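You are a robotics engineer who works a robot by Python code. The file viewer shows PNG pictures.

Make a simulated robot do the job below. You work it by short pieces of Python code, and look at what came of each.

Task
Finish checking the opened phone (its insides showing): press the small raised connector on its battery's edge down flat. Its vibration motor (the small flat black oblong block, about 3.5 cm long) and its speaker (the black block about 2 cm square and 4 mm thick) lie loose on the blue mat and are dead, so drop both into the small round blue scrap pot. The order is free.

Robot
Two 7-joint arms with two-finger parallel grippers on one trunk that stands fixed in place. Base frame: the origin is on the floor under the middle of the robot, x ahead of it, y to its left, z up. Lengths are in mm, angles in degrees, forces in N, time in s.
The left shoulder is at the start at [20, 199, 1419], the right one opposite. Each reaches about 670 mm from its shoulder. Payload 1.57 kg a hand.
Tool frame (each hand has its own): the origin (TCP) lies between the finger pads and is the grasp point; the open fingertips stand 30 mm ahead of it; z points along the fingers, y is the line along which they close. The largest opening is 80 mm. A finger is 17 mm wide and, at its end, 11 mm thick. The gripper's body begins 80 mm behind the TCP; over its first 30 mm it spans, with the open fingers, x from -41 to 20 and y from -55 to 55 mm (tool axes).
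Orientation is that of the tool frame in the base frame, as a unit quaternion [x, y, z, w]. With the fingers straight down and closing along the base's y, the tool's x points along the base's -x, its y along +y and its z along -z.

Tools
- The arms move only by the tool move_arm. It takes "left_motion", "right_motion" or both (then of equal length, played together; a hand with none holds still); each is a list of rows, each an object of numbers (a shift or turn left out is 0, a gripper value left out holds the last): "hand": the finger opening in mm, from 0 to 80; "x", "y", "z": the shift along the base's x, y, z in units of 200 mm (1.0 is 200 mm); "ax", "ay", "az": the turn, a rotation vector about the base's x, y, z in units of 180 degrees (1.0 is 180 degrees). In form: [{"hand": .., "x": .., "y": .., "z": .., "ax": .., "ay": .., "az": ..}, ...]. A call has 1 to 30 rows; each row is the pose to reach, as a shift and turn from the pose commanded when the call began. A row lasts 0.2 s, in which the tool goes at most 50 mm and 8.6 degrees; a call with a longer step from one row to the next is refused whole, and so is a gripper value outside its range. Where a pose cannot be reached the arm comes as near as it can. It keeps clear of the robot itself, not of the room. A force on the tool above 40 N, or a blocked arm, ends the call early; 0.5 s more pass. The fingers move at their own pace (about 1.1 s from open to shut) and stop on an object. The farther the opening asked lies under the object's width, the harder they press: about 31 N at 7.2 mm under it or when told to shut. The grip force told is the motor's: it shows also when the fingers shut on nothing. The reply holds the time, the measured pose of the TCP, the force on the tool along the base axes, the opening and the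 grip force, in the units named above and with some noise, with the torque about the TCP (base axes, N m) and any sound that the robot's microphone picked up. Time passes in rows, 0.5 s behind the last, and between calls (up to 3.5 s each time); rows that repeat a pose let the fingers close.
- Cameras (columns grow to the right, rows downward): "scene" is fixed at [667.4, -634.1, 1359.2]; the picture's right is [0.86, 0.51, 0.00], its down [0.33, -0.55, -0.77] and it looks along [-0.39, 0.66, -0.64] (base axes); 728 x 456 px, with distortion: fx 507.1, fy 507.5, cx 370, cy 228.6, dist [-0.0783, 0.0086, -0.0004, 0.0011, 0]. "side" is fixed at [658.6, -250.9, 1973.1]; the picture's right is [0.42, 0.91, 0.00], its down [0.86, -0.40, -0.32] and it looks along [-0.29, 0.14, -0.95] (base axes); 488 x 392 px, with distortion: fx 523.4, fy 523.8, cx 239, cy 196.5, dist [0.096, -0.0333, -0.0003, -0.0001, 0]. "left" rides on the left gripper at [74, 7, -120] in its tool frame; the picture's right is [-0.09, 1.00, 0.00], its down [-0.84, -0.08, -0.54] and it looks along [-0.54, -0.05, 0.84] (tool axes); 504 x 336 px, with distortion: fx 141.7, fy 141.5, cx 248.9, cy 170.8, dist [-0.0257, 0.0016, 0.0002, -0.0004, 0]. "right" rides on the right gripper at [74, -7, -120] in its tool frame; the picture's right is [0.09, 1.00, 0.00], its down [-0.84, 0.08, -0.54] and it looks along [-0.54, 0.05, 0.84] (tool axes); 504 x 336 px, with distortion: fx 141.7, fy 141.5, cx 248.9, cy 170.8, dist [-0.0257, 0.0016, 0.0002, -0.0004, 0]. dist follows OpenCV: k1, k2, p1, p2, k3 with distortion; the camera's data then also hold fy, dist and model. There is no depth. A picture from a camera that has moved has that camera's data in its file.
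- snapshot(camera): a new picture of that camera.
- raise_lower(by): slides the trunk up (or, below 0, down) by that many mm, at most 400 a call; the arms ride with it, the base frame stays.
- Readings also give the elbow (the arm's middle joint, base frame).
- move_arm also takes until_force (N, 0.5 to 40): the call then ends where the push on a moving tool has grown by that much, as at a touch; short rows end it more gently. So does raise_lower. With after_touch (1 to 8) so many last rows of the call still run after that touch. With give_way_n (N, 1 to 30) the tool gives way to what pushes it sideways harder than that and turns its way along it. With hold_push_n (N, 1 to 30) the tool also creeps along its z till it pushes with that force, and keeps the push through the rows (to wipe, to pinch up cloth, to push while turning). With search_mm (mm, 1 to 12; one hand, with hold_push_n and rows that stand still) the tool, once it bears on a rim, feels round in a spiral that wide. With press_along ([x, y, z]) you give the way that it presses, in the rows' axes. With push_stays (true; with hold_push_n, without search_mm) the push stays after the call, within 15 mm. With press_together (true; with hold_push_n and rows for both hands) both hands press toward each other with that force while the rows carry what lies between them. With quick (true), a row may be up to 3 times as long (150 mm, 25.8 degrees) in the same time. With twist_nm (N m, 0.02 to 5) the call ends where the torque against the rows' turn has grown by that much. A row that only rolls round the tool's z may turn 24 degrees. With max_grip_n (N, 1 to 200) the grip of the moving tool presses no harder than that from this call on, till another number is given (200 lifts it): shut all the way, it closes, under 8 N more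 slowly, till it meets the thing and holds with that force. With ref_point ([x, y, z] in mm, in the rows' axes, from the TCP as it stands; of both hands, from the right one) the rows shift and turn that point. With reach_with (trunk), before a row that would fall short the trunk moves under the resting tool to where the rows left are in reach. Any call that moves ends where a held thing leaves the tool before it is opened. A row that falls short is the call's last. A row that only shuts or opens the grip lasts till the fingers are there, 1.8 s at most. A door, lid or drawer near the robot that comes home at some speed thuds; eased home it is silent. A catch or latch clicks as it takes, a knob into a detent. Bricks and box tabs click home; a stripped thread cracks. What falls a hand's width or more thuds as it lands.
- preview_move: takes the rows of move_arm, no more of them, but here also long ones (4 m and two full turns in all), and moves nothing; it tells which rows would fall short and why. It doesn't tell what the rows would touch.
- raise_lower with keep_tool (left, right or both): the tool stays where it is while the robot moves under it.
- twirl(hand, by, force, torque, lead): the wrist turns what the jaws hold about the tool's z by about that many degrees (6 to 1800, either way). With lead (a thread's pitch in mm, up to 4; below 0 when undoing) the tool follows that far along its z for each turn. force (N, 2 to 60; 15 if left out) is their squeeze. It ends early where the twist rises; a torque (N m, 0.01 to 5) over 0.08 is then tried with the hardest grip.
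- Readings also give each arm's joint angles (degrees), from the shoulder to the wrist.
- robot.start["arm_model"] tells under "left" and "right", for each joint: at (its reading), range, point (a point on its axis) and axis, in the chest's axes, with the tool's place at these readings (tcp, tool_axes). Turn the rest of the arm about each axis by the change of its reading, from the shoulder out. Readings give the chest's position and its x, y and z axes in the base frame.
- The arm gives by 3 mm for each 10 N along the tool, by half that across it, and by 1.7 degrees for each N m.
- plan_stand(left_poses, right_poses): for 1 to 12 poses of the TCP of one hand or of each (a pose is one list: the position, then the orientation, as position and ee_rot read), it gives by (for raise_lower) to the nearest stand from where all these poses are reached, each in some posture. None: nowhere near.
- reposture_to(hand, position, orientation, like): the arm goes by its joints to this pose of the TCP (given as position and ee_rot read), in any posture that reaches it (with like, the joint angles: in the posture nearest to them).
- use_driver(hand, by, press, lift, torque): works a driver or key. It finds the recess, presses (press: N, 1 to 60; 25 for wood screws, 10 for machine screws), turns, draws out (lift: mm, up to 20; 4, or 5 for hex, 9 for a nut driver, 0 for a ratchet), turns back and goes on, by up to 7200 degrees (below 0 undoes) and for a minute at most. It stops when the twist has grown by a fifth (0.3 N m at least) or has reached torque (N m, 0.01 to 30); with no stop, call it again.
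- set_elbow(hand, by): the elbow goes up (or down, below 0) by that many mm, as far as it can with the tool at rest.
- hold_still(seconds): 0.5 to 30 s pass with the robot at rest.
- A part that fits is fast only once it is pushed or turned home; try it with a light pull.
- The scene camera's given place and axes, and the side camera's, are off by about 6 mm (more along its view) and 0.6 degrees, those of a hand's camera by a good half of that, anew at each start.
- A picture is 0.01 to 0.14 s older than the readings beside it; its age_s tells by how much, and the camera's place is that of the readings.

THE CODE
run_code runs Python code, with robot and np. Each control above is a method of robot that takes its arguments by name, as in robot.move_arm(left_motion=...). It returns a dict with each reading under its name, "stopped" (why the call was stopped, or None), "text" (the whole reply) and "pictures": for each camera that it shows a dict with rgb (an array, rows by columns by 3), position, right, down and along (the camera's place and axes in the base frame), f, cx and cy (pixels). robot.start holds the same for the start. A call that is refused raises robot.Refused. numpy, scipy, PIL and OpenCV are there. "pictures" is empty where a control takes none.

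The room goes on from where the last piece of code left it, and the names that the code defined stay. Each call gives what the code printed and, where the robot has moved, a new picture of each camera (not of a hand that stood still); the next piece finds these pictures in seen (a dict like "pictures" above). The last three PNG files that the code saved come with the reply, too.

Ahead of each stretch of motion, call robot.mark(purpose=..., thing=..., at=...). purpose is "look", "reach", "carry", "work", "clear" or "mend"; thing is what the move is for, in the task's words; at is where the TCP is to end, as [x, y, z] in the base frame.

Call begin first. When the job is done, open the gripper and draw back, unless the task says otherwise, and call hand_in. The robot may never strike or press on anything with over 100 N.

Request:
begin()

```text
The code runs in /workdir/runs/start0.
time: 0.0
left_position: [237.4, 46.8, 1046.0]
left_ee_rot: [0.0, 1.0, 0.0, 0.0]
left_contact_force: [-0.2, -0.3, -0.5]
left_ft_torque: [0.03, -0.02, -0.02]
left_width: 80.2
left_gripper_force: 0.1
left_joint angles: [2.4, -8.9, -30.6, 108.6, -7.1, -115.1, 28.1]
left_elbow: [54.0, 151.8, 1187.1]
right_position: [264.8, -227.9, 1006.0]
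right_ee_rot: [0.0, 1.0, 0.0, 0.0]
right_contact_force: [0.0, -0.2, -1.0]
right_ft_torque: [0.06, -0.02, -0.02]
right_width: 80.1
right_gripper_force: 0.0
right_joint angles: [11.8, 42.3, -36.5, 106.1, 40.6, -89.0, 37.5]
right_elbow: [79.5, -347.4, 1240.8]
trunk travel left (down, up): [-794.0, 446.0]
chest position: [-0.8, 0.8, 1419.0]
chest axes: [[1.0, -0.0002, 0.0], [0.0002, 1.0, 0.0], [0.0, 0.0, 1.0]]
at 0 s; pictures: scene, right, left, side
```

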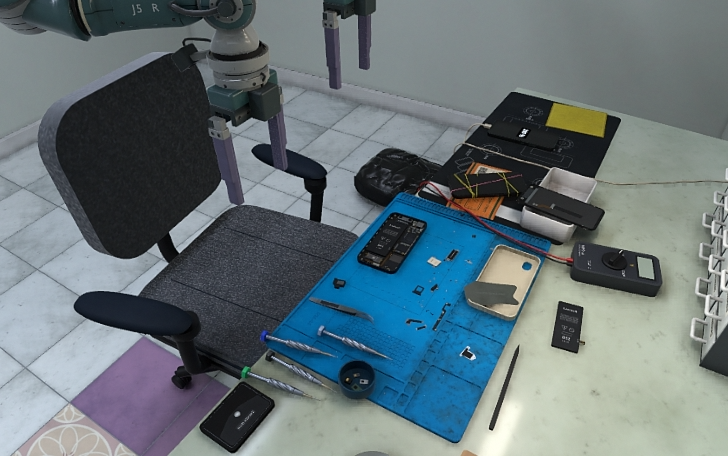

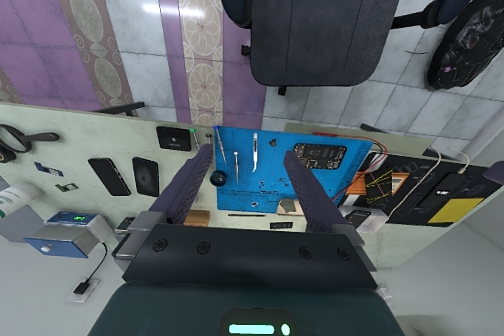

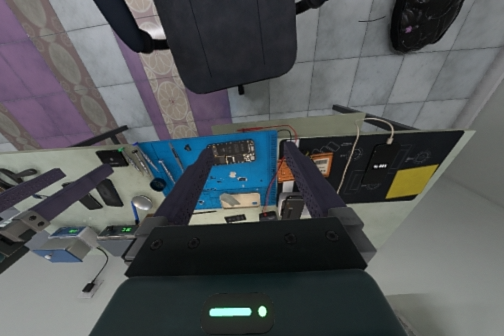

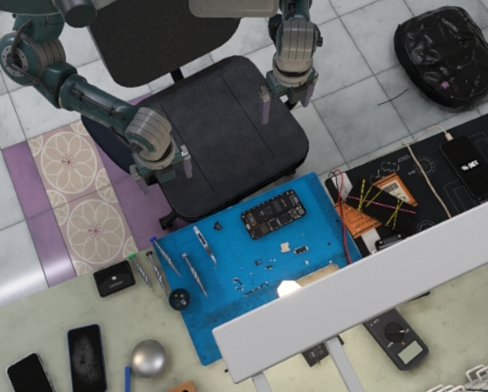

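```python
import cv2
from PIL import Image
S=robot.start
print(S.keys())
P=S['pictures']
for k,v in P.items():
    print(k,{a:(b if a!='rgb' else b.shape) for a,b in v.items()})
def crop(pic,x0,y0,x1,y1,s,name):
    im=pic['rgb'] if isinstance(pic,dict) else pic
    c=im[y0:y1,x0:x1]
    c=cv2.resize(np.ascontiguousarray(c),None,fx=s,fy=s,interpolation=cv2.INTER_CUBIC)
    Image.fromarray(np.clip(c,0,255).astype(np.uint8)).save(name)
crop(P['scene'],300,180,560,420,4,'a.png')
crop(P['side'],150,160,350,340,5,'b.png')
crop(P['right'],195,115,385,235,6,'c.png')
print(S['arm_model'])
```

```text
dict_keys(['stopped', 'text', 'time', 'left_position', 'left_ee_rot', 'left_contact_force', 'left_ft_torque', 'left_width', 'left_gripper_force', 'left_joint angles', 'left_elbow', 'right_position', 'right_ee_rot', 'right_contact_force', 'right_ft_torque', 'right_width', 'right_gripper_force', 'right_joint angles', 'right_elbow', 'trunk travel left (down, up)', 'chest position', 'chest axes', 'pictures', 'arm_model'])
scene {'position': array([ 667.4, -634.1, 1359.2]), 'right': array([0.8618, 0.5073, 0.    ]), 'down': array([ 0.3254, -0.5528, -0.7671]), 'along': array([-0.3892,  0.6611, -0.6415]), 'f': 507.1, 'cx': 370.0, 'cy': 228.6, 'fy': 507.5, 'dist': array([-0.0783,  0.0086, -0.0004,  0.0011,  0.    ]), 'model': 'radial', 'age_s': 0.138, 'rgb': (456, 728, 3)}
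right {'position': array([ 189.9, -234. , 1125.3]), 'right': array([-9.120e-02,  9.959e-01, -5.000e-04]), 'down': array([0.8363, 0.0769, 0.5429]), 'along': array([ 0.5406,  0.0491, -0.8398]), 'f': 141.7, 'cx': 248.9, 'cy': 170.8, 'fy': 141.5, 'dist': array([-0.0257,  0.0016,  0.0002, -0.0004,  0.    ]), 'model': 'radial', 'age_s': 0.138, 'rgb': (336, 504, 3)}
left {'position': array([ 164.5,   52.6, 1166.9]), 'right': array([0.0928, 0.9957, 0.0016]), 'down': array([ 0.8362, -0.0789,  0.5426]), 'along': array([ 0.5404, -0.049 , -0.8399]), 'f': 141.7, 'cx': 248.9, 'cy': 170.8, 'fy': 141.5, 'dist': array([-0.0257,  0.0016,  0.0002, -0.0004,  0.    ]), 'model': 'radial', 'age_s': 0.114, 'rgb': (336, 504, 3)}
side {'position': array([ 658.6, -250.9, 1973.1]), 'right': array([0.4211, 0.907 , 0.    ]), 'down': array([ 0.8583, -0.3985, -0.3233]), 'along': array([-0.2932,  0.1361, -0.9463]), 'f': 523.4, 'cx': 239.0, 'cy': 196.5, 'fy': 523.8, 'dist': array([ 0.096 , -0.0333, -0.0003, -0.0001,  0.    ]), 'model': 'radial', 'age_s': 0.108, 'rgb': (392, 488, 3)}
{'left': {'at': [2.45, -8.9, -30.58, 108.63, -7.08, -115.14, 28.11], 'range': [[-66.0, 170.0], [-23.0, 147.0], [-147.0, 147.0], [2.0, 144.0], [-164.0, 164.0], [-115.0, 115.0], [-172.0, 172.0]], 'point': [[20.0, 137.8, 0.0], [20.0, 198.9, 0.0], [23.0, 187.8, -70.8], [52.5, 148.7, -233.1], [117.2, 110.5, -226.6], [237.0, 46.5, -162.8], [237.0, 46.5, -217.8]], 'axis': [[0.0, -1.0, 0.0], [0.9991, 0.0, 0.0427], [-0.0422, 0.1548, 0.987], [-0.514, -0.8505, 0.1114], [-0.7984, 0.4268, -0.4247], [-0.4714, -0.8819, -0.0001], [0.0001, -0.0002, 1.0]], 'slides': [False, False, False, False, False, False, False], 'tcp': [237.0, 46.5, -372.8], 'tool_axes': [[-1.0, 0.0002, 0.0001], [0.0002, 1.0, 0.0002], [-0.0001, 0.0002, -1.0]]}, 'right': {'at':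 [11.78, 42.31, -36.46, 106.05, 40.61, -88.95, 37.48], 'range': [[-66.0, 170.0], [-23.0, 147.0], [-147.0, 147.0], [2.0, 144.0], [-164.0, 164.0], [-115.0, 115.0], [-172.0, 172.0]], 'point': [[20.0, -137.8, 0.0], [20.0, -198.9, 0.0], [30.8, -247.2, -52.0], [78.9, -348.4, -179.1], [145.0, -319.2, -200.3], [264.2, -227.9, -203.1], [264.2, -227.9, -258.1]], 'axis': [[0.0, -1.0, 0.0], [-0.9789, 0.0, -0.2041], [0.151, -0.6731, -0.724], [0.4712, -0.5948, 0.6513], [0.7934, 0.6084, -0.0183], [0.6086, -0.7935, 0.0007], [0.0004, -0.0006, -1.0]], 'slides': [False, False, False, False, False, False, False], 'tcp': [264.2, -228.0, -413.1], 'tool_axes': [[-1.0, -0.0001, -0.0004], [-0.0001, 1.0, -0.0006], [0.0004, -0.0006, -1.0]]}}
at 0 s; pictures: a.png, b.png, c.png
```

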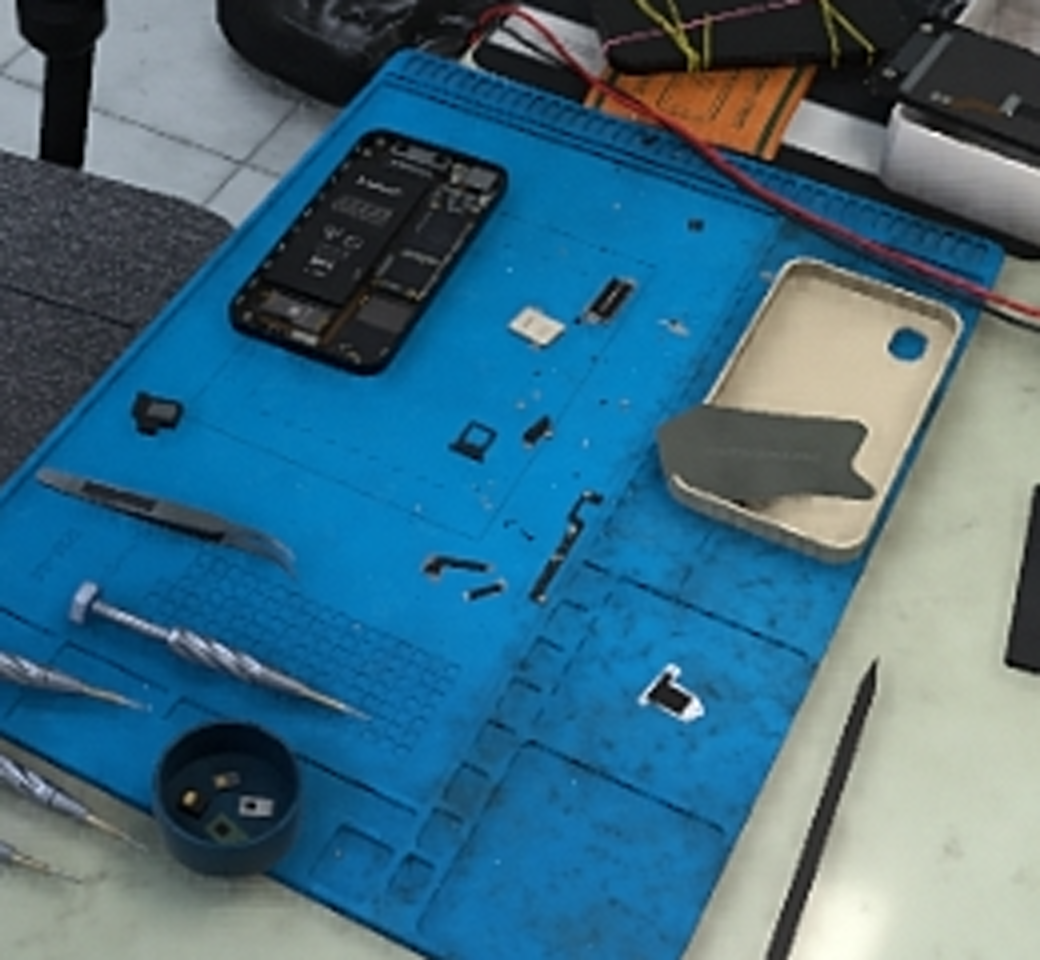

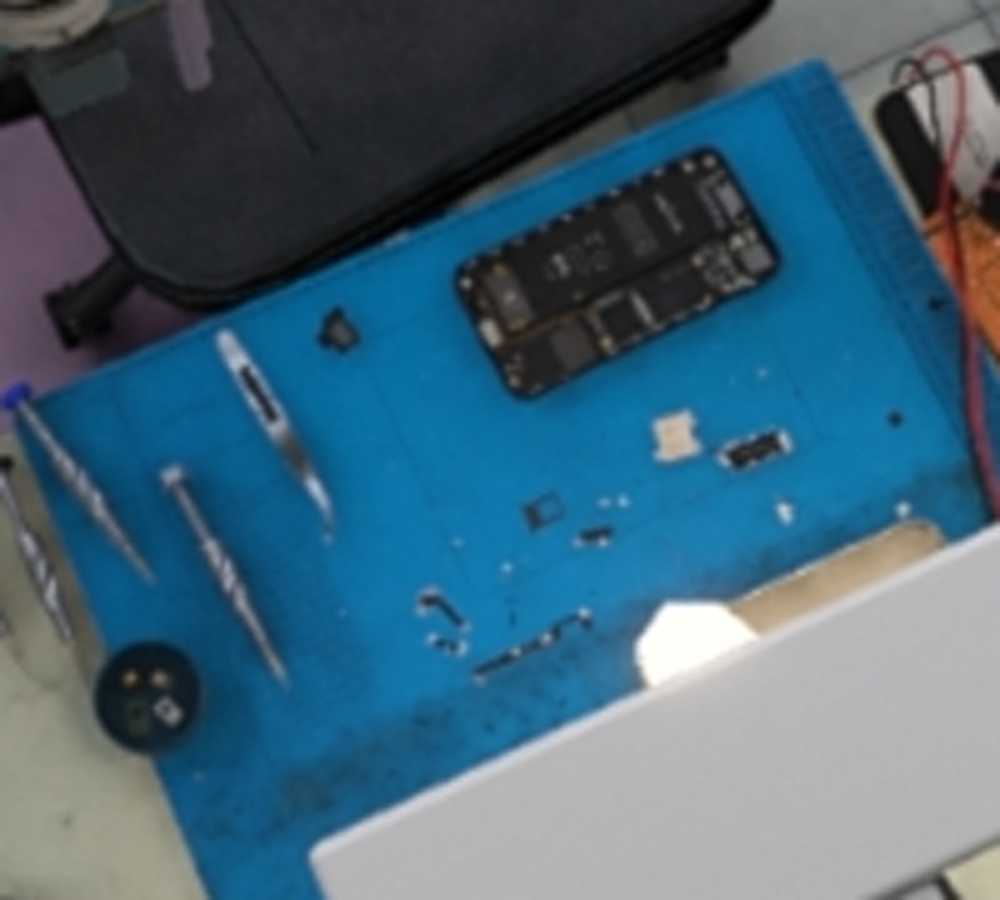

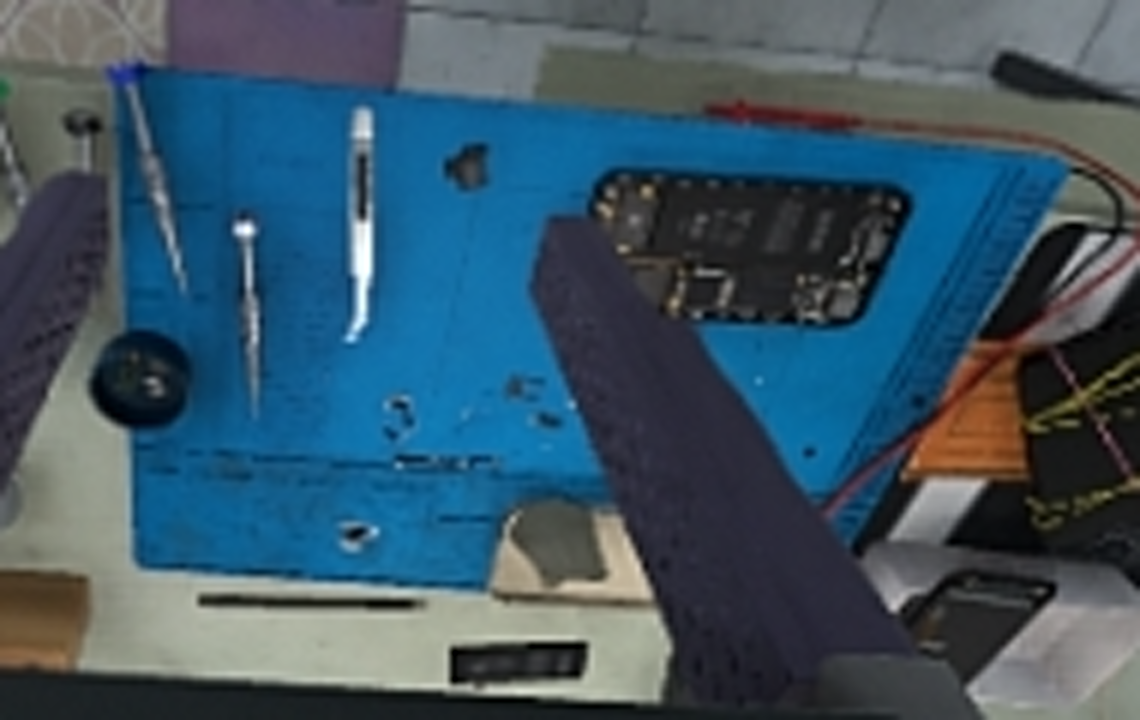

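```python
from scipy.spatial.transform import Rotation as R
from scipy.optimize import least_squares
def Kd(p): return np.array([[p['f'],0,p['cx']],[0,p['fy'],p['cy']],[0,0,1.]]),np.array(p['dist'],float)
def Rm(p):
    M=np.array([p['right'],p['down'],p['along']],float); u,s,vt=np.linalg.svd(M); return u@vt
def ray(p,uv):
    K,d=Kd(p)
    n=cv2.undistortPointsIter(np.array([[uv]],float),K,d,None,None,(3,100,1e-9))[0,0]
    r=Rm(p).T@np.array([n[0],n[1],1.]); return np.array(p['position'],float),r/np.linalg.norm(r)
def onz(p,uv,z):
    o,r=ray(p,uv); return o+r*(z-o[2])/r[2]
def proj(p,X):
    K,d=Kd(p); X=np.atleast_2d(np.array(X,float)); Xc=(X-p['position'])@Rm(p).T
    return cv2.projectPoints(Xc,np.zeros(3),np.zeros(3),K,d)[0][:,0]
def tri(obs):
    A=np.zeros((3,3));b=np.zeros(3)
    for p,uv in obs:
        o,r=ray(p,uv);M=np.eye(3)-np.outer(r,r);A+=M;b+=M@o
    X=np.linalg.solve(A,b)
    return X,[np.round(proj(p,X)[0]-uv,1) for p,uv in obs]
def avg(cam,n=8):
    ims=[]
    for i in range(n):
        r=robot.snapshot(camera=cam);p=r['pictures'][cam];ims.append(p['rgb'].astype(np.float32))
    p=dict(p);p['rgb']=np.mean(ims,0);p['t']=r.get('time');return p
A={c:avg(c,6) for c in ['scene','side','left','right']}
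print([A[c]['t'] for c in A])
def u(x,y,x0,y0,s): return ((x+.5)/s-.5+x0,(y+.5)/s-.5+y0)
sc=lambda x,y:(A['scene'],u(x,y,300,180,4))
sd=lambda x,y:(A['side'],u(x,y,150,160,5))
rt=lambda x,y:(A['right'],u(x,y,195,115,6))
np.set_printoptions(precision=1,suppress=True)
print('speaker',tri([sc(157,411),sd(338,331),rt(467,168)]))
print('speaker',tri([sc(157,411),sd(338,331)]))
print('motor',tri([sc(610,299),sd(755,450)]))
print('white',tri([sc(537,326),sd(675,437)]))
print('dot',tri([sc(696,225),sd(895,418),rt(810,452)]))
print('pot',tri([sc(228,783),sd(147,697),rt(141,379)]))
print('potchip',tri([sc(257,806),sd(168,711)]))
crop(A['scene'],350,200,440,285,11,'a.png')
crop(A['side'],232,180,316,250,12,'b.png')
crop(A['left'],130,120,310,230,6,'c.png')
```

```text
[None, None, None, None]
speaker (array([ 327.9, -156.4,  756.8]), [array([ 0.6, -0.6]), array([-0.4,  0.5]), array([ 0.1, -0.4])])
speaker (array([ 325.7, -154.7,  752.7]), [array([0.2, 0.1]), array([-0.1, -0.1])])
motor (array([462.2,   0.5, 755.5]), [array([0.7, 0.2]), array([-0.3, -0.4])])
white (array([441.1, -30.9, 755.1]), [array([0.4, 0.1]), array([-0.2, -0.2])])
dot (array([476.9,  66.9, 757.9]), [array([ 1.2, -0.8]), array([-0.4, -0.2]), array([-0.4, -0.4])])
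pot (array([ 451.6, -304.5,  772.3]), [array([-0.5,  0.2]), array([-0. ,  0.1]), array([0.2, 0.1])])
potchip (array([ 459.4, -298.6,  757.7]), [array([-0.4, -0.1]), array([0.2, 0.2])])
at 0 s; pictures: a.png, b.png, c.png
```

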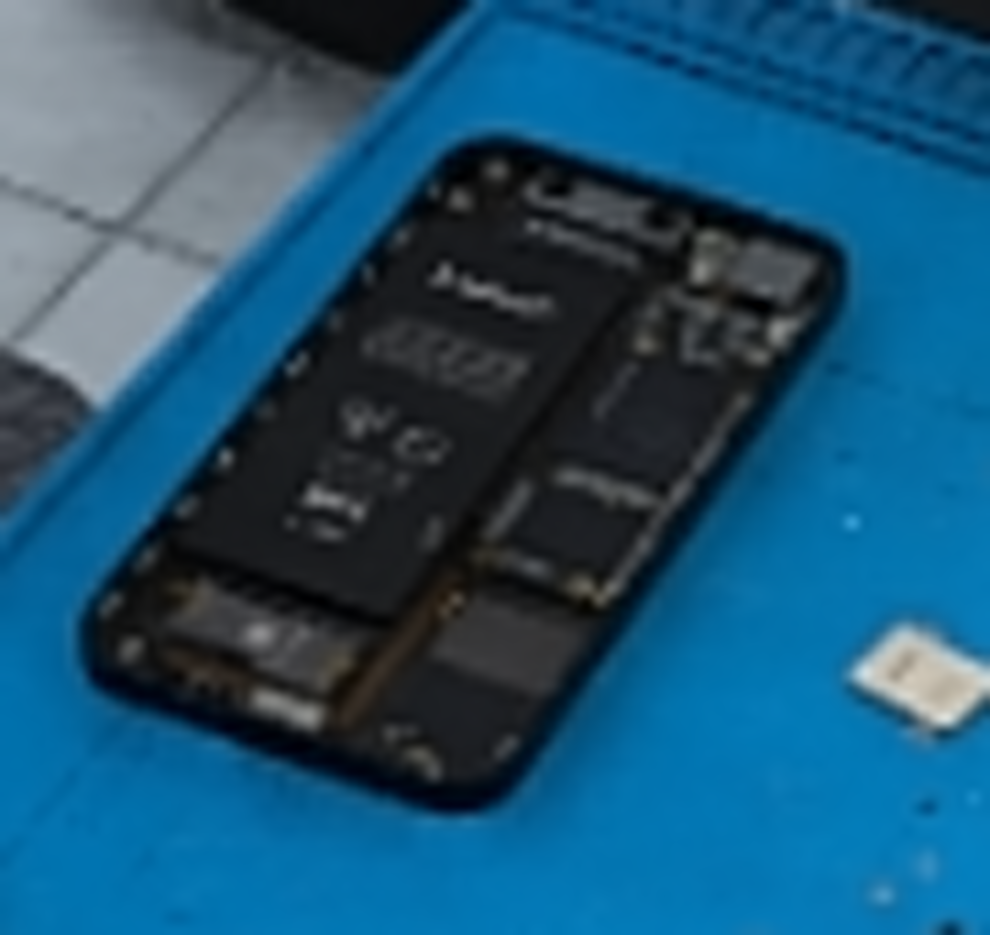

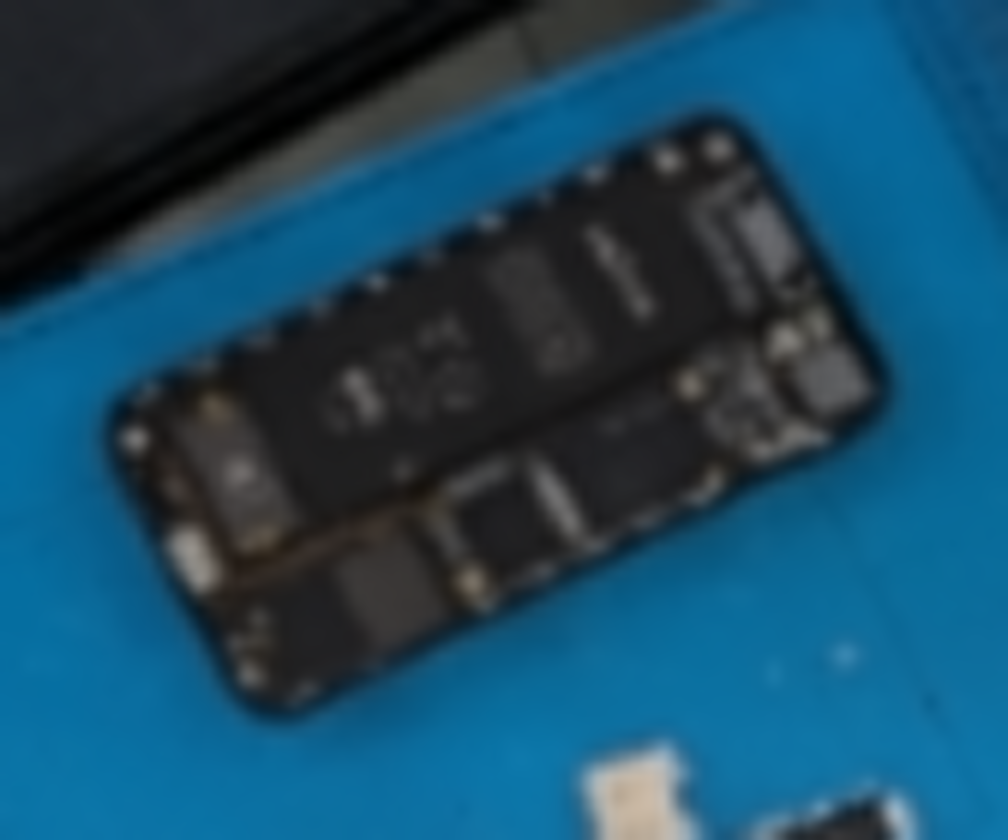

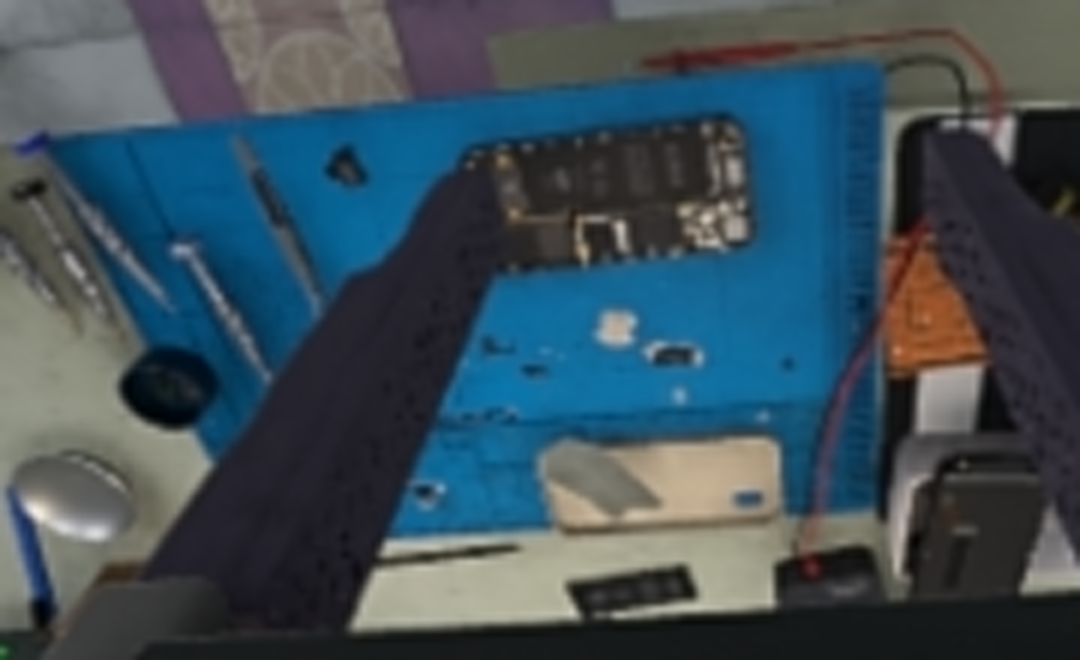

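```python
def rect(p,x0,x1,y0,y1,z,s,name=None,g=1.0,grid=10,gain=1.0):
    # rows = x (down), cols = y (right)
    xs=x0+(np.arange(int((x1-x0)*s))+.5)/s; ys=y0+(np.arange(int((y1-y0)*s))+.5)/s
    X,Y=np.meshgrid(xs,ys,indexing='ij')
    Pw=np.stack([X,Y,np.full_like(X,z)],-1).reshape(-1,3)
    Xc=(Pw-p['position'])@Rm(p).T; a=Xc[:,0]/Xc[:,2]; b=Xc[:,1]/Xc[:,2]; r2=a*a+b*b
    k1,k2,p1,p2,k3=p['dist']; k=1+k1*r2+k2*r2*r2
    uu=(a*k+2*p1*a*b+p2*(r2+2*a*a))*p['f']+p['cx']; vv=(b*k+p1*(r2+2*b*b)+2*p2*a*b)*p['fy']+p['cy']
    im=cv2.remap(p['rgb'].astype(np.float32),uu.reshape(X.shape).astype(np.float32),vv.reshape(X.shape).astype(np.float32),cv2.INTER_CUBIC)
    im=(255*np.clip(gain*im/255,0,1)**g).astype(np.uint8)
    if grid:
        for x in range(int(np.ceil(x0/grid))*grid,int(x1),grid):
            r=int((x-x0)*s); cv2.putText(im,str(x),(0,r+4),0,0.4,(255,255,0),1)
            for y in range(int(np.ceil(y0/grid))*grid,int(y1),grid):
                c=int((y-y0)*s); cv2.circle(im,(c,r),1,(255,60,60),-1)
        for y in range(int(np.ceil(y0/grid))*grid,int(y1),grid):
            cv2.putText(im,str(y),(int((y-y0)*s)-12,10),0,0.4,(255,255,0),1)
    if name: Image.fromarray(im).save(name)
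    return im
A={c:avg(c,20) for c in ['scene','side','left','right']}
ims=[rect(A[c],315,415,-110,60,761,5,g=0.55) for c in ['scene','side','left','right']]
Image.fromarray(np.vstack([np.hstack(ims[:2]),np.hstack(ims[2:])])).save('a.png')
g=255*(np.clip(A['scene']['rgb']/140,0,1))**0.7
crop(g,370,225,420,275,20,'b.png')
rect(A['scene'],280,620,-360,140,755,3,'c.png',grid=20)
```

```text
at 0 s; pictures: a.png, b.png, c.png
```

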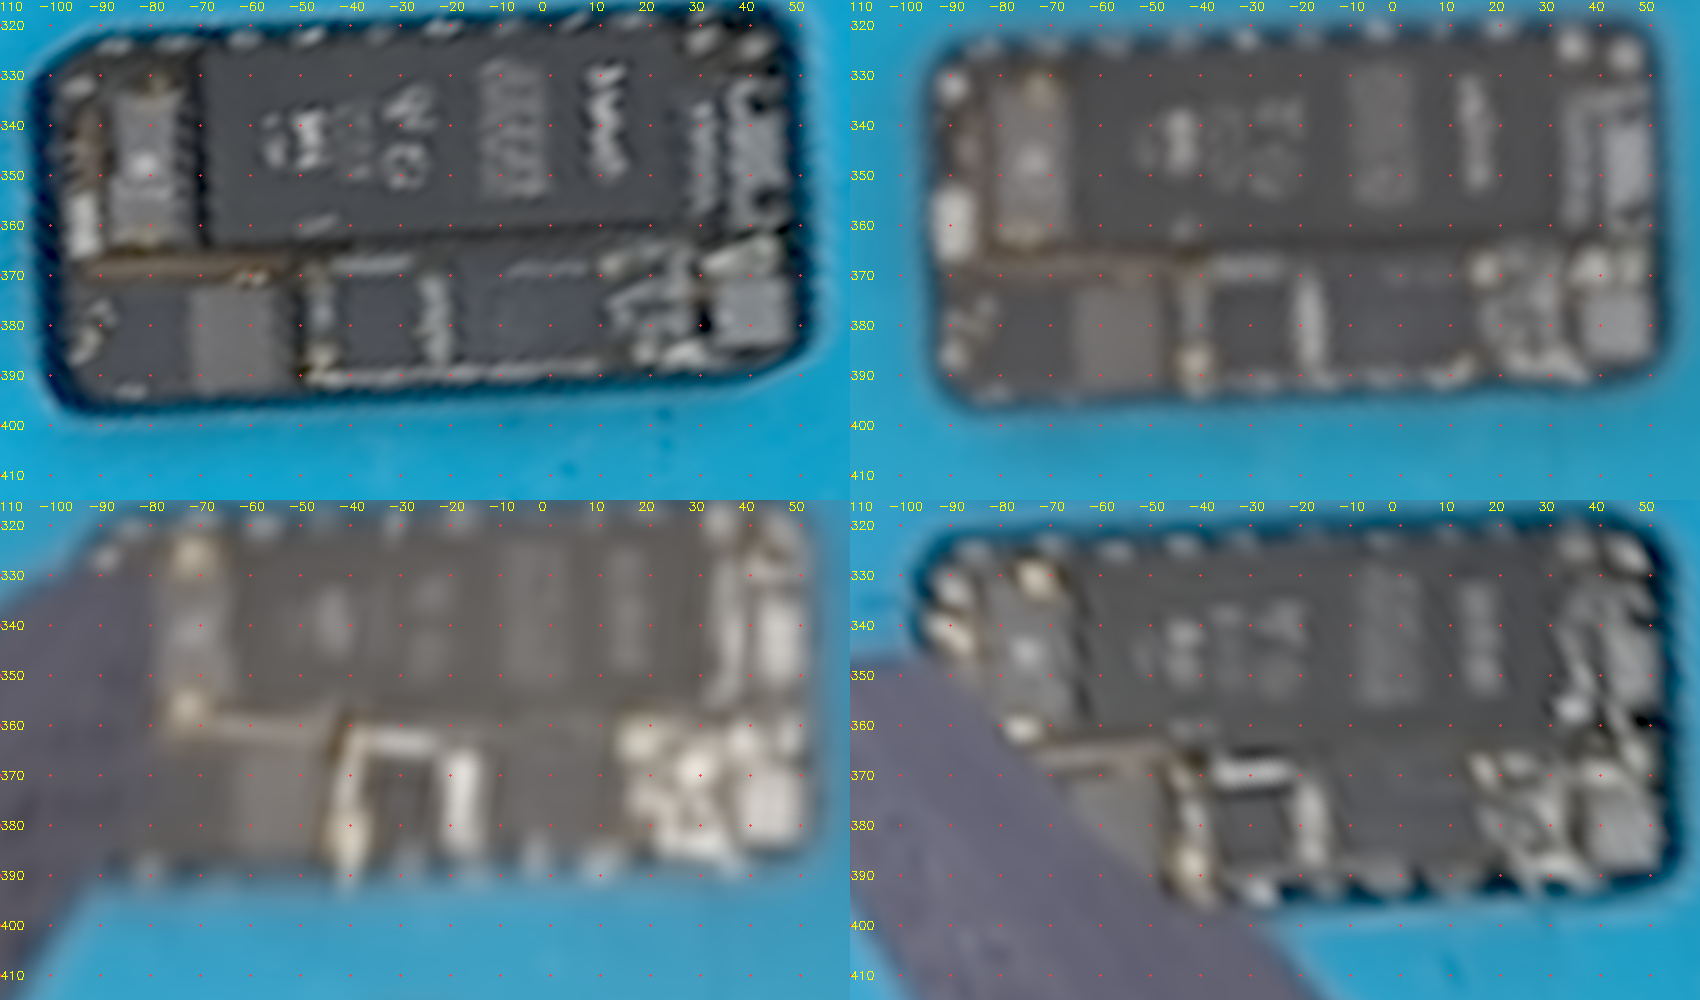

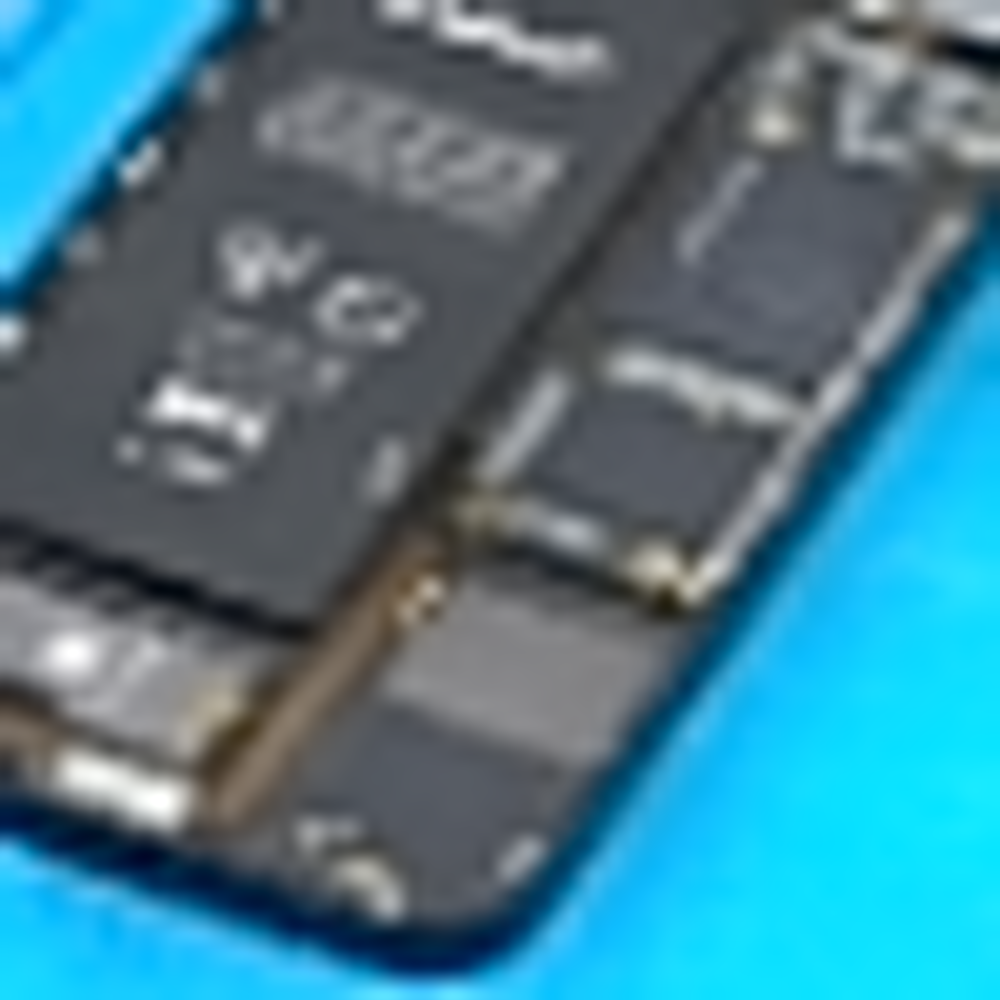

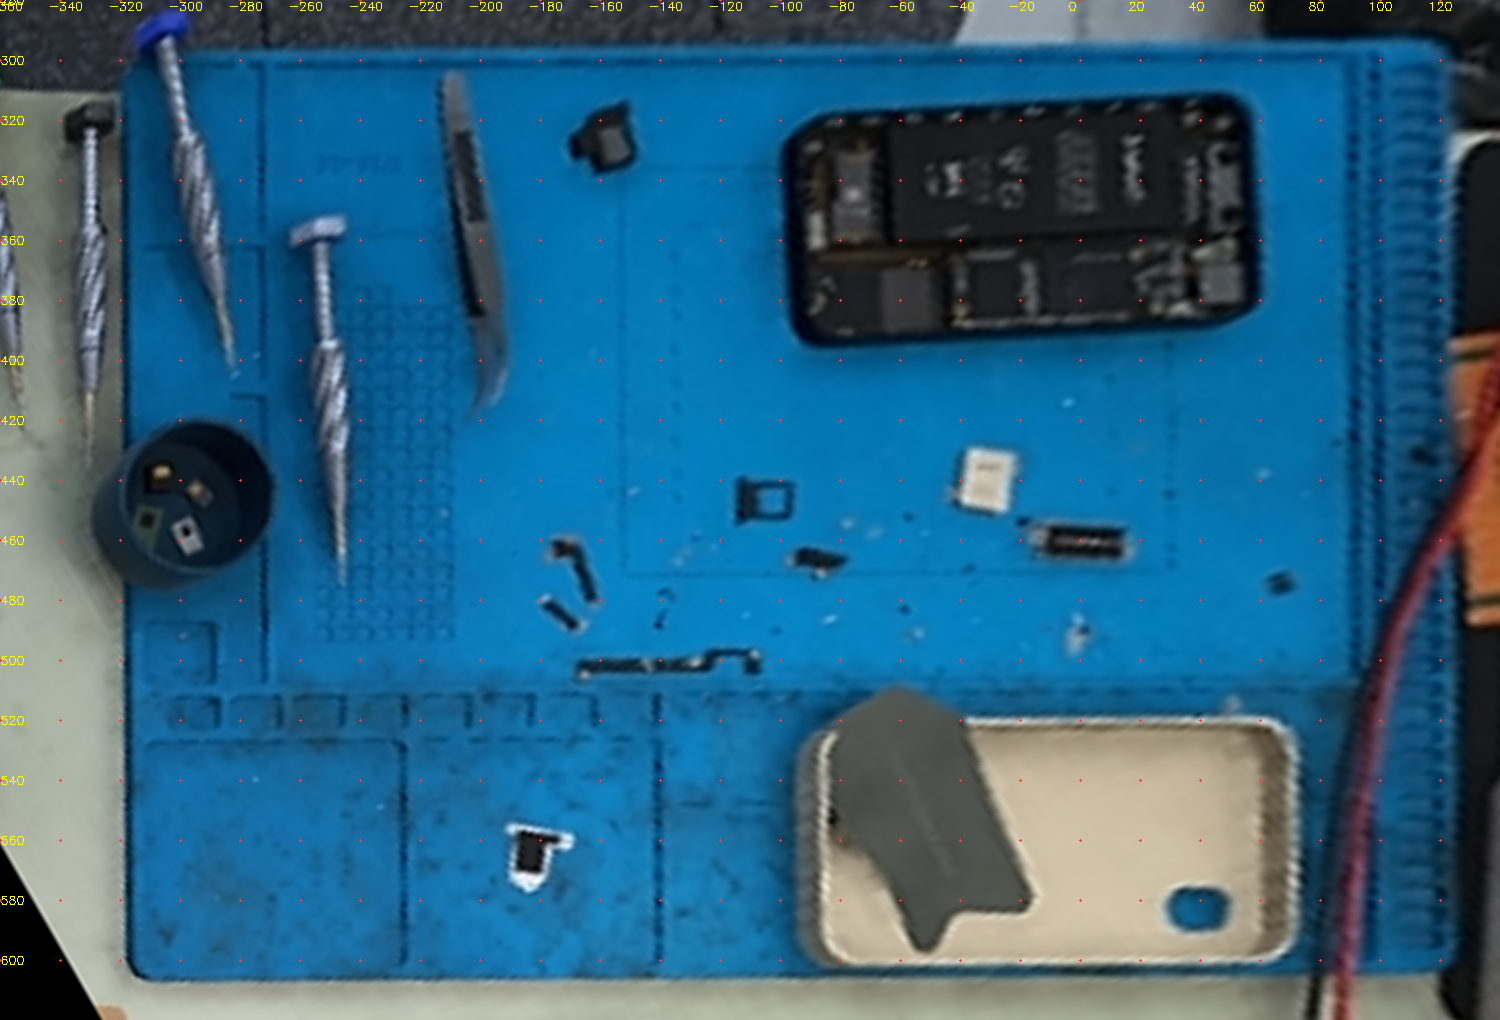

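```python
ims=[rect(A[c],440,485,-30,30,756,9,g=0.7) for c in ['scene','side','left']]
ims2=[rect(A[c],305,350,-185,-125,757,9,g=0.6) for c in ['scene','side','right']]
Image.fromarray(np.vstack([np.hstack(ims),np.hstack(ims2)])).save('a.png')
crop(A['side'],0,0,488,392,3,'b.png')
crop(A['scene'],0,0,728,456,2,'c.png')
for z in [900,1000,1100,1200,1300,1419]:
    print(z,proj(A['scene'],[0,0,z]),proj(A['side'],[[0,0,z],[80,0,z]]).tolist(), 'lamp',onz(A['side'],(212,330),z),onz(A['side'],(487,200),z))
def Q(yaw=0,tilt=0,roll=0):
    # tilt>0: fingers lean toward heading 'yaw'; closing axis stays level
    return R.from_euler('z',yaw,degrees=True)*R.from_euler('y',-tilt,degrees=True)*R.from_euler('x',roll,degrees=True)*R.from_quat([0,1,0,0])
def pose(tip,yaw,tilt):
    q=Q(yaw,tilt); return list(np.array(tip)-q.apply([0,0,30]))+list(q.as_quat())
for nm,ps in dict(spk=pose([326,-155,754],0,0),con=pose([360,-44,762],0,0),pot0=pose([452,-302,780],0,0),pot15=pose([452,-302,780],0,15),
   m10=pose([462,0,754],0,10),m15=pose([462,0,754],0,15),m20=pose([462,0,754],0,20),m30=pose([462,0,754],0,30),w20=pose([462,0,754],90,20),w30=pose([462,0,754],90,30),w45=pose([462,0,754],90,45)).items():
    print(nm,robot.plan_stand(right_poses=[ps])['text'])
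```

```text
900 [[239.3 117.3]] [[217.90495615487657, 61.43906318345282], [232.07156609096305, 88.78614895772951]] lamp [ 557.  -262.7  900. ] [554.8 377.3 900. ]
1000 [[230.8  67.8]] [[216.10637867630828, 35.04959420958434], [231.47237037870673, 64.34357869129639]] lamp [ 566.5 -261.6 1000. ] [ 564.5  318.7 1000. ]
1100 [[221.4  11.8]] [[213.96110054650126, 3.6567540823574234], [230.75612741564896, 35.21391792710742]] lamp [ 575.9 -260.5 1100. ] [ 574.1  260.2 1100. ]
1200 [[211.  -51.6]] [[211.35651644682238, -34.353227742790665], [229.88406717260563, -0.13790736749655252]] lamp [ 585.4 -259.4 1200. ] [ 583.8  201.7 1200. ]
1300 [[ 199.7 -123.6]] [[208.1265410612098, -81.36648239897522], [228.7982894754637, -44.00480764936219]] lamp [ 594.9 -258.3 1300. ] [ 593.5  143.1 1300. ]
1419 [[ 184.8 -221.6]] [[203.10978281707918, -154.22350616681717], [227.10008848257442, -112.37197931672068]] lamp [ 606.1 -257.  1419. ] [ 605.    73.5 1419. ]
spk by: -300.0
con by: -400.0
pot0 by: None
pot15 by: -400.0
m10 by: None
m15 by: -400.0
m20 by: -400.0
m30 by: -400.0
w20 by: None
w30 by: None
w45 by: None
at 0 s; pictures: scene, side, a.png, b.png, c.png
```

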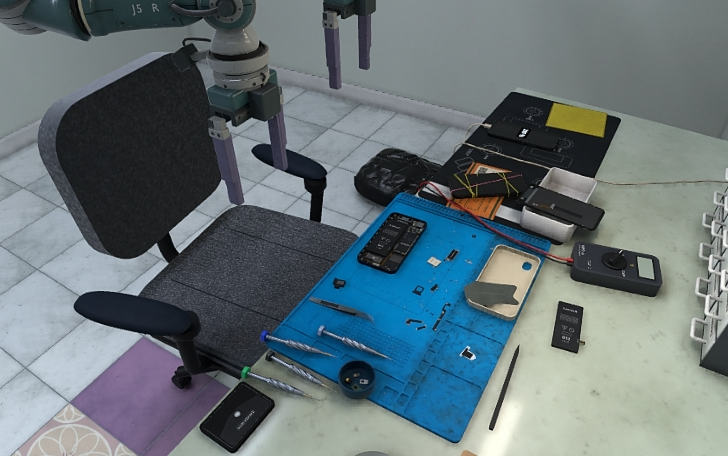

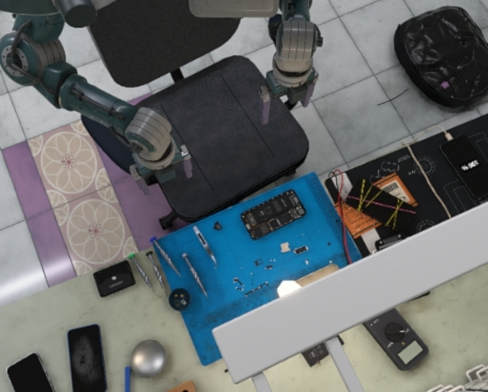

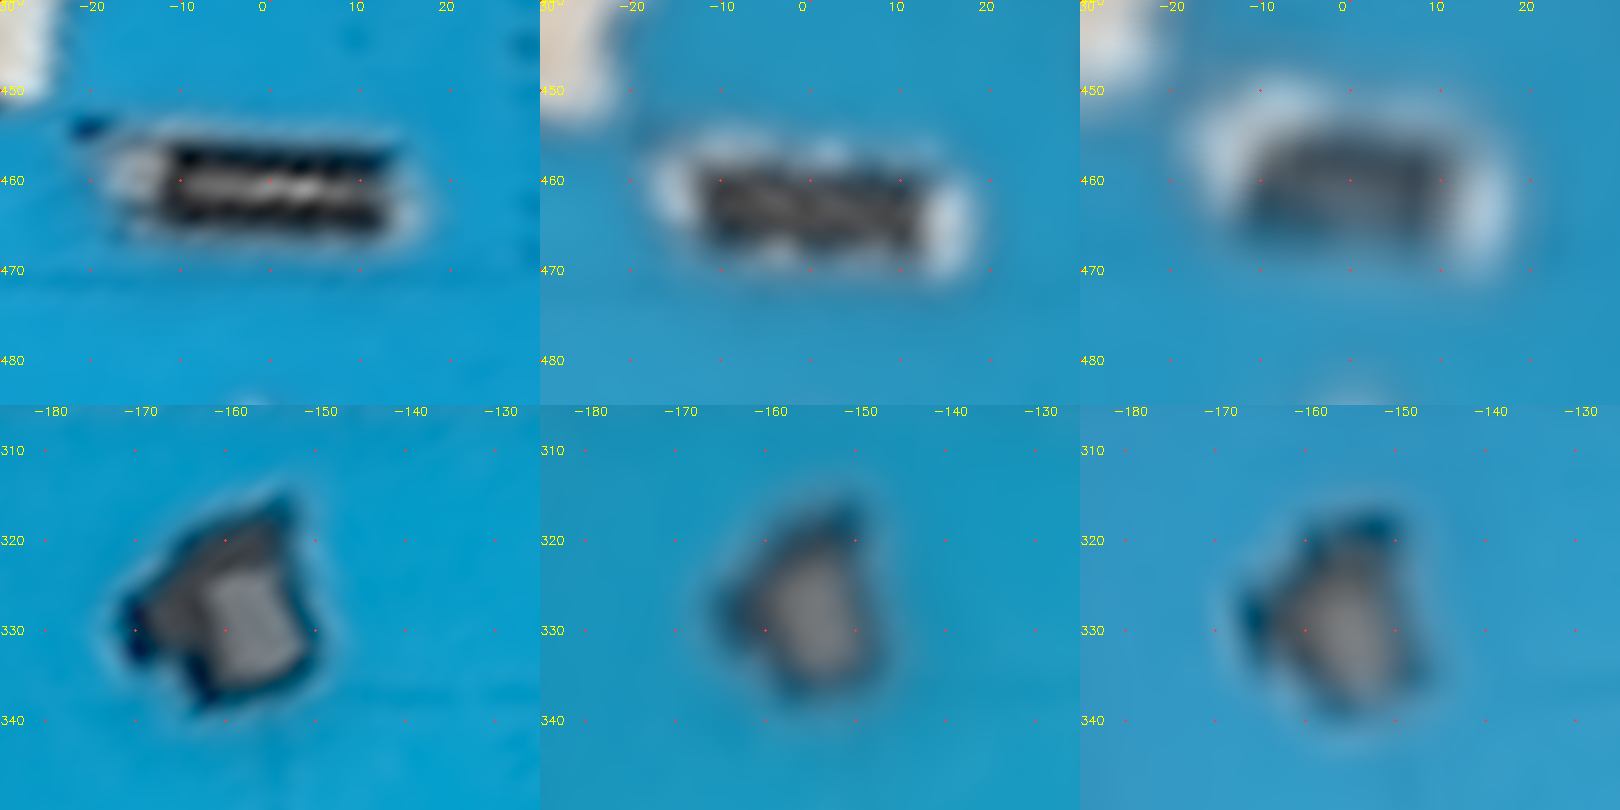

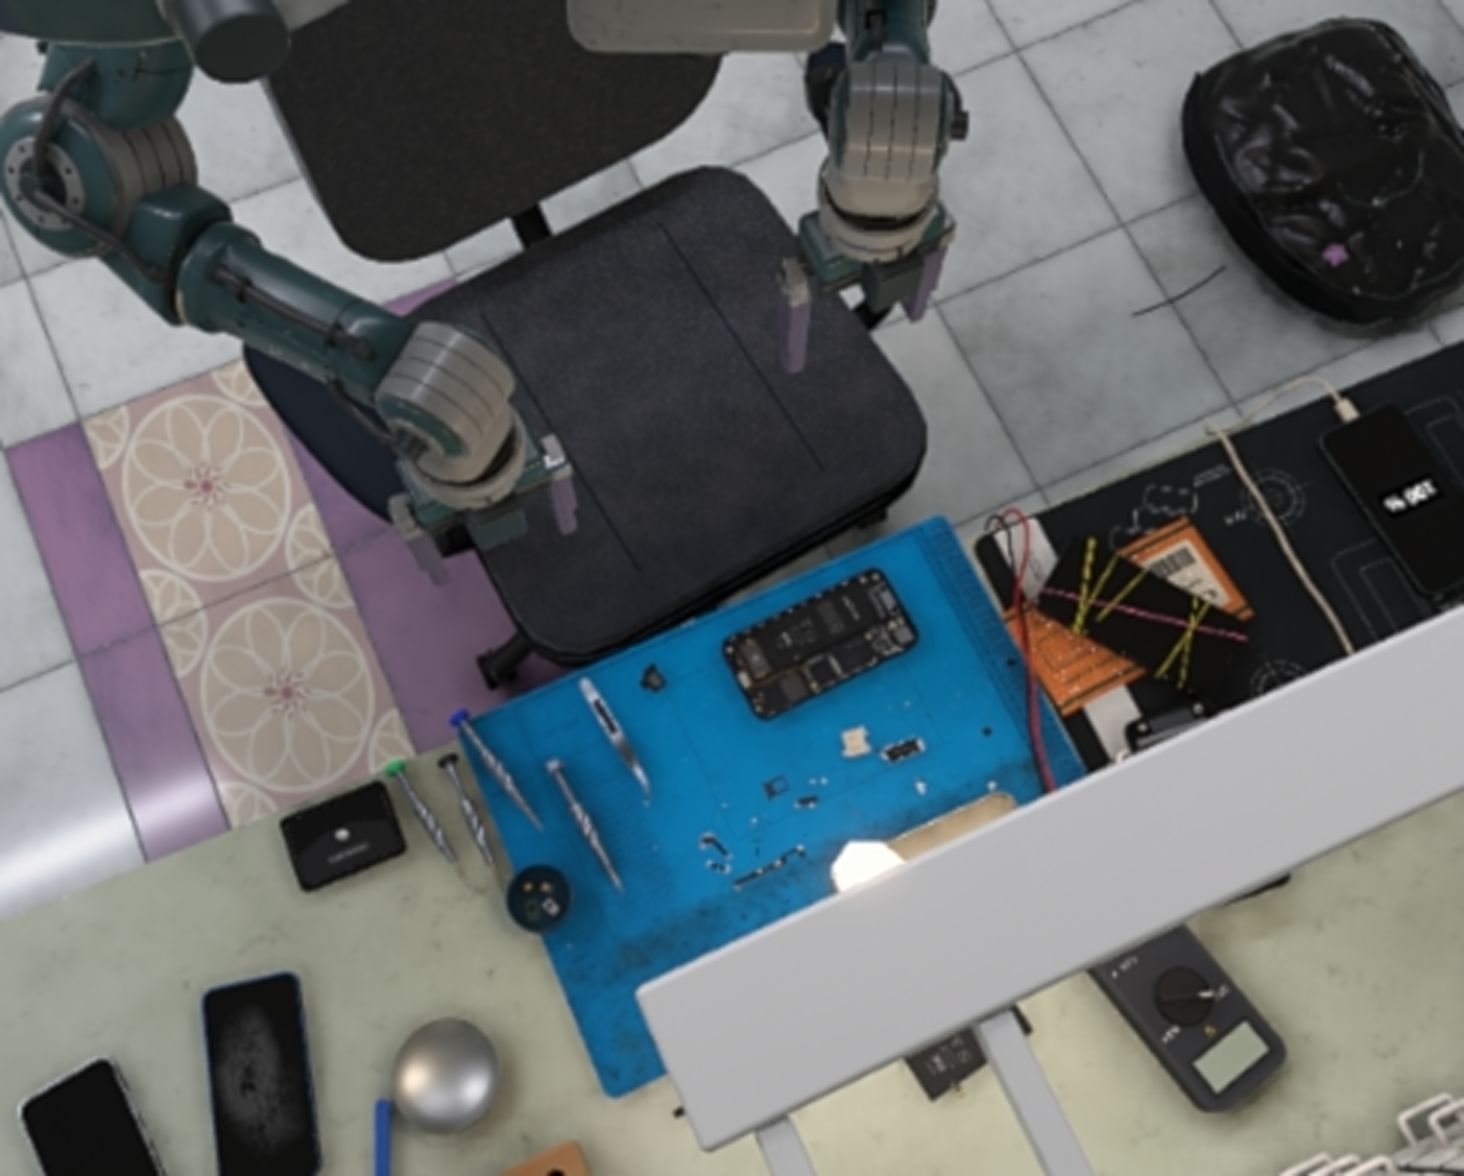

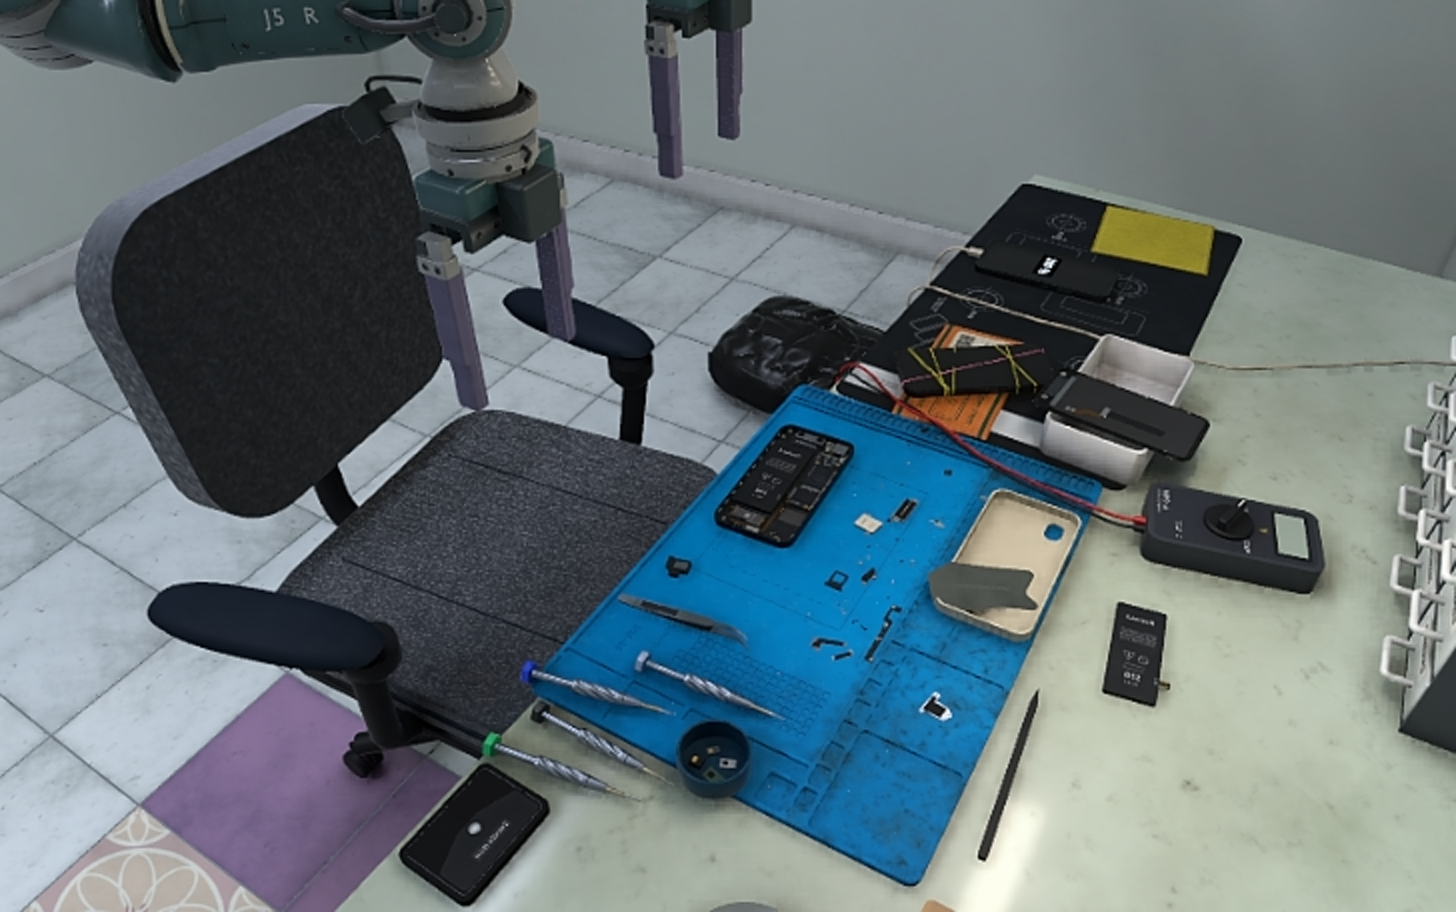

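```python
lf=lambda x,y:(A['left'],u(x,y,130,120,6))
print('shelf corner',tri([lf(490,38),rt(545,46)]))
print('probe tip',tri([lf(645,64),rt(707,110)]))
print('probe end',tri([lf(795,48),rt(858,123)]))
print('mat corner',tri([lf(882,62),rt(1070,158),sd(822,58)]))
print('backrest post',tri([(A['scene'],(164,239)),(A['side'],(175,69))]))
print('armrest R rear',tri([(A['scene'],(76,302)),(A['side'],(84,114))]))
crop(A['scene'],330,350,385,405,16,'a.png')
ims=[rect(A[c],415,490,-340,-265,777,7,g=0.55) for c in ['scene','side','right']]
Image.fromarray(np.hstack(ims)).save('b.png')
crop(A['scene'],195,80,305,215,8,'c.png')
```

```text
shelf corner (array([297.5, -99.8, 633.5]), [array([0.1, 0.5]), array([ 0.1, -0.5])])
probe tip (array([318.9,  -4.2, 650.4]), [array([0.1, 0.7]), array([ 0.1, -0.8])])
probe end (array([318.5,  87.9, 647.5]), [array([0.1, 0.7]), array([ 0.2, -0.8])])
mat corner (array([297.6, 123.4, 752.6]), [array([0.2, 0.5]), array([-0.5, -0.3]), array([-0. , -0.5])])
backrest post (array([-292.8,  -48.9,  492.4]), [array([4.5, 0.6]), array([-3.1, -1.8])])
armrest R rear (array([-186.5, -356.7,  602.1]), [array([1.8, 0.1]), array([-1.1, -0.5])])
at 0 s; pictures: a.png, b.png, c.png
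```

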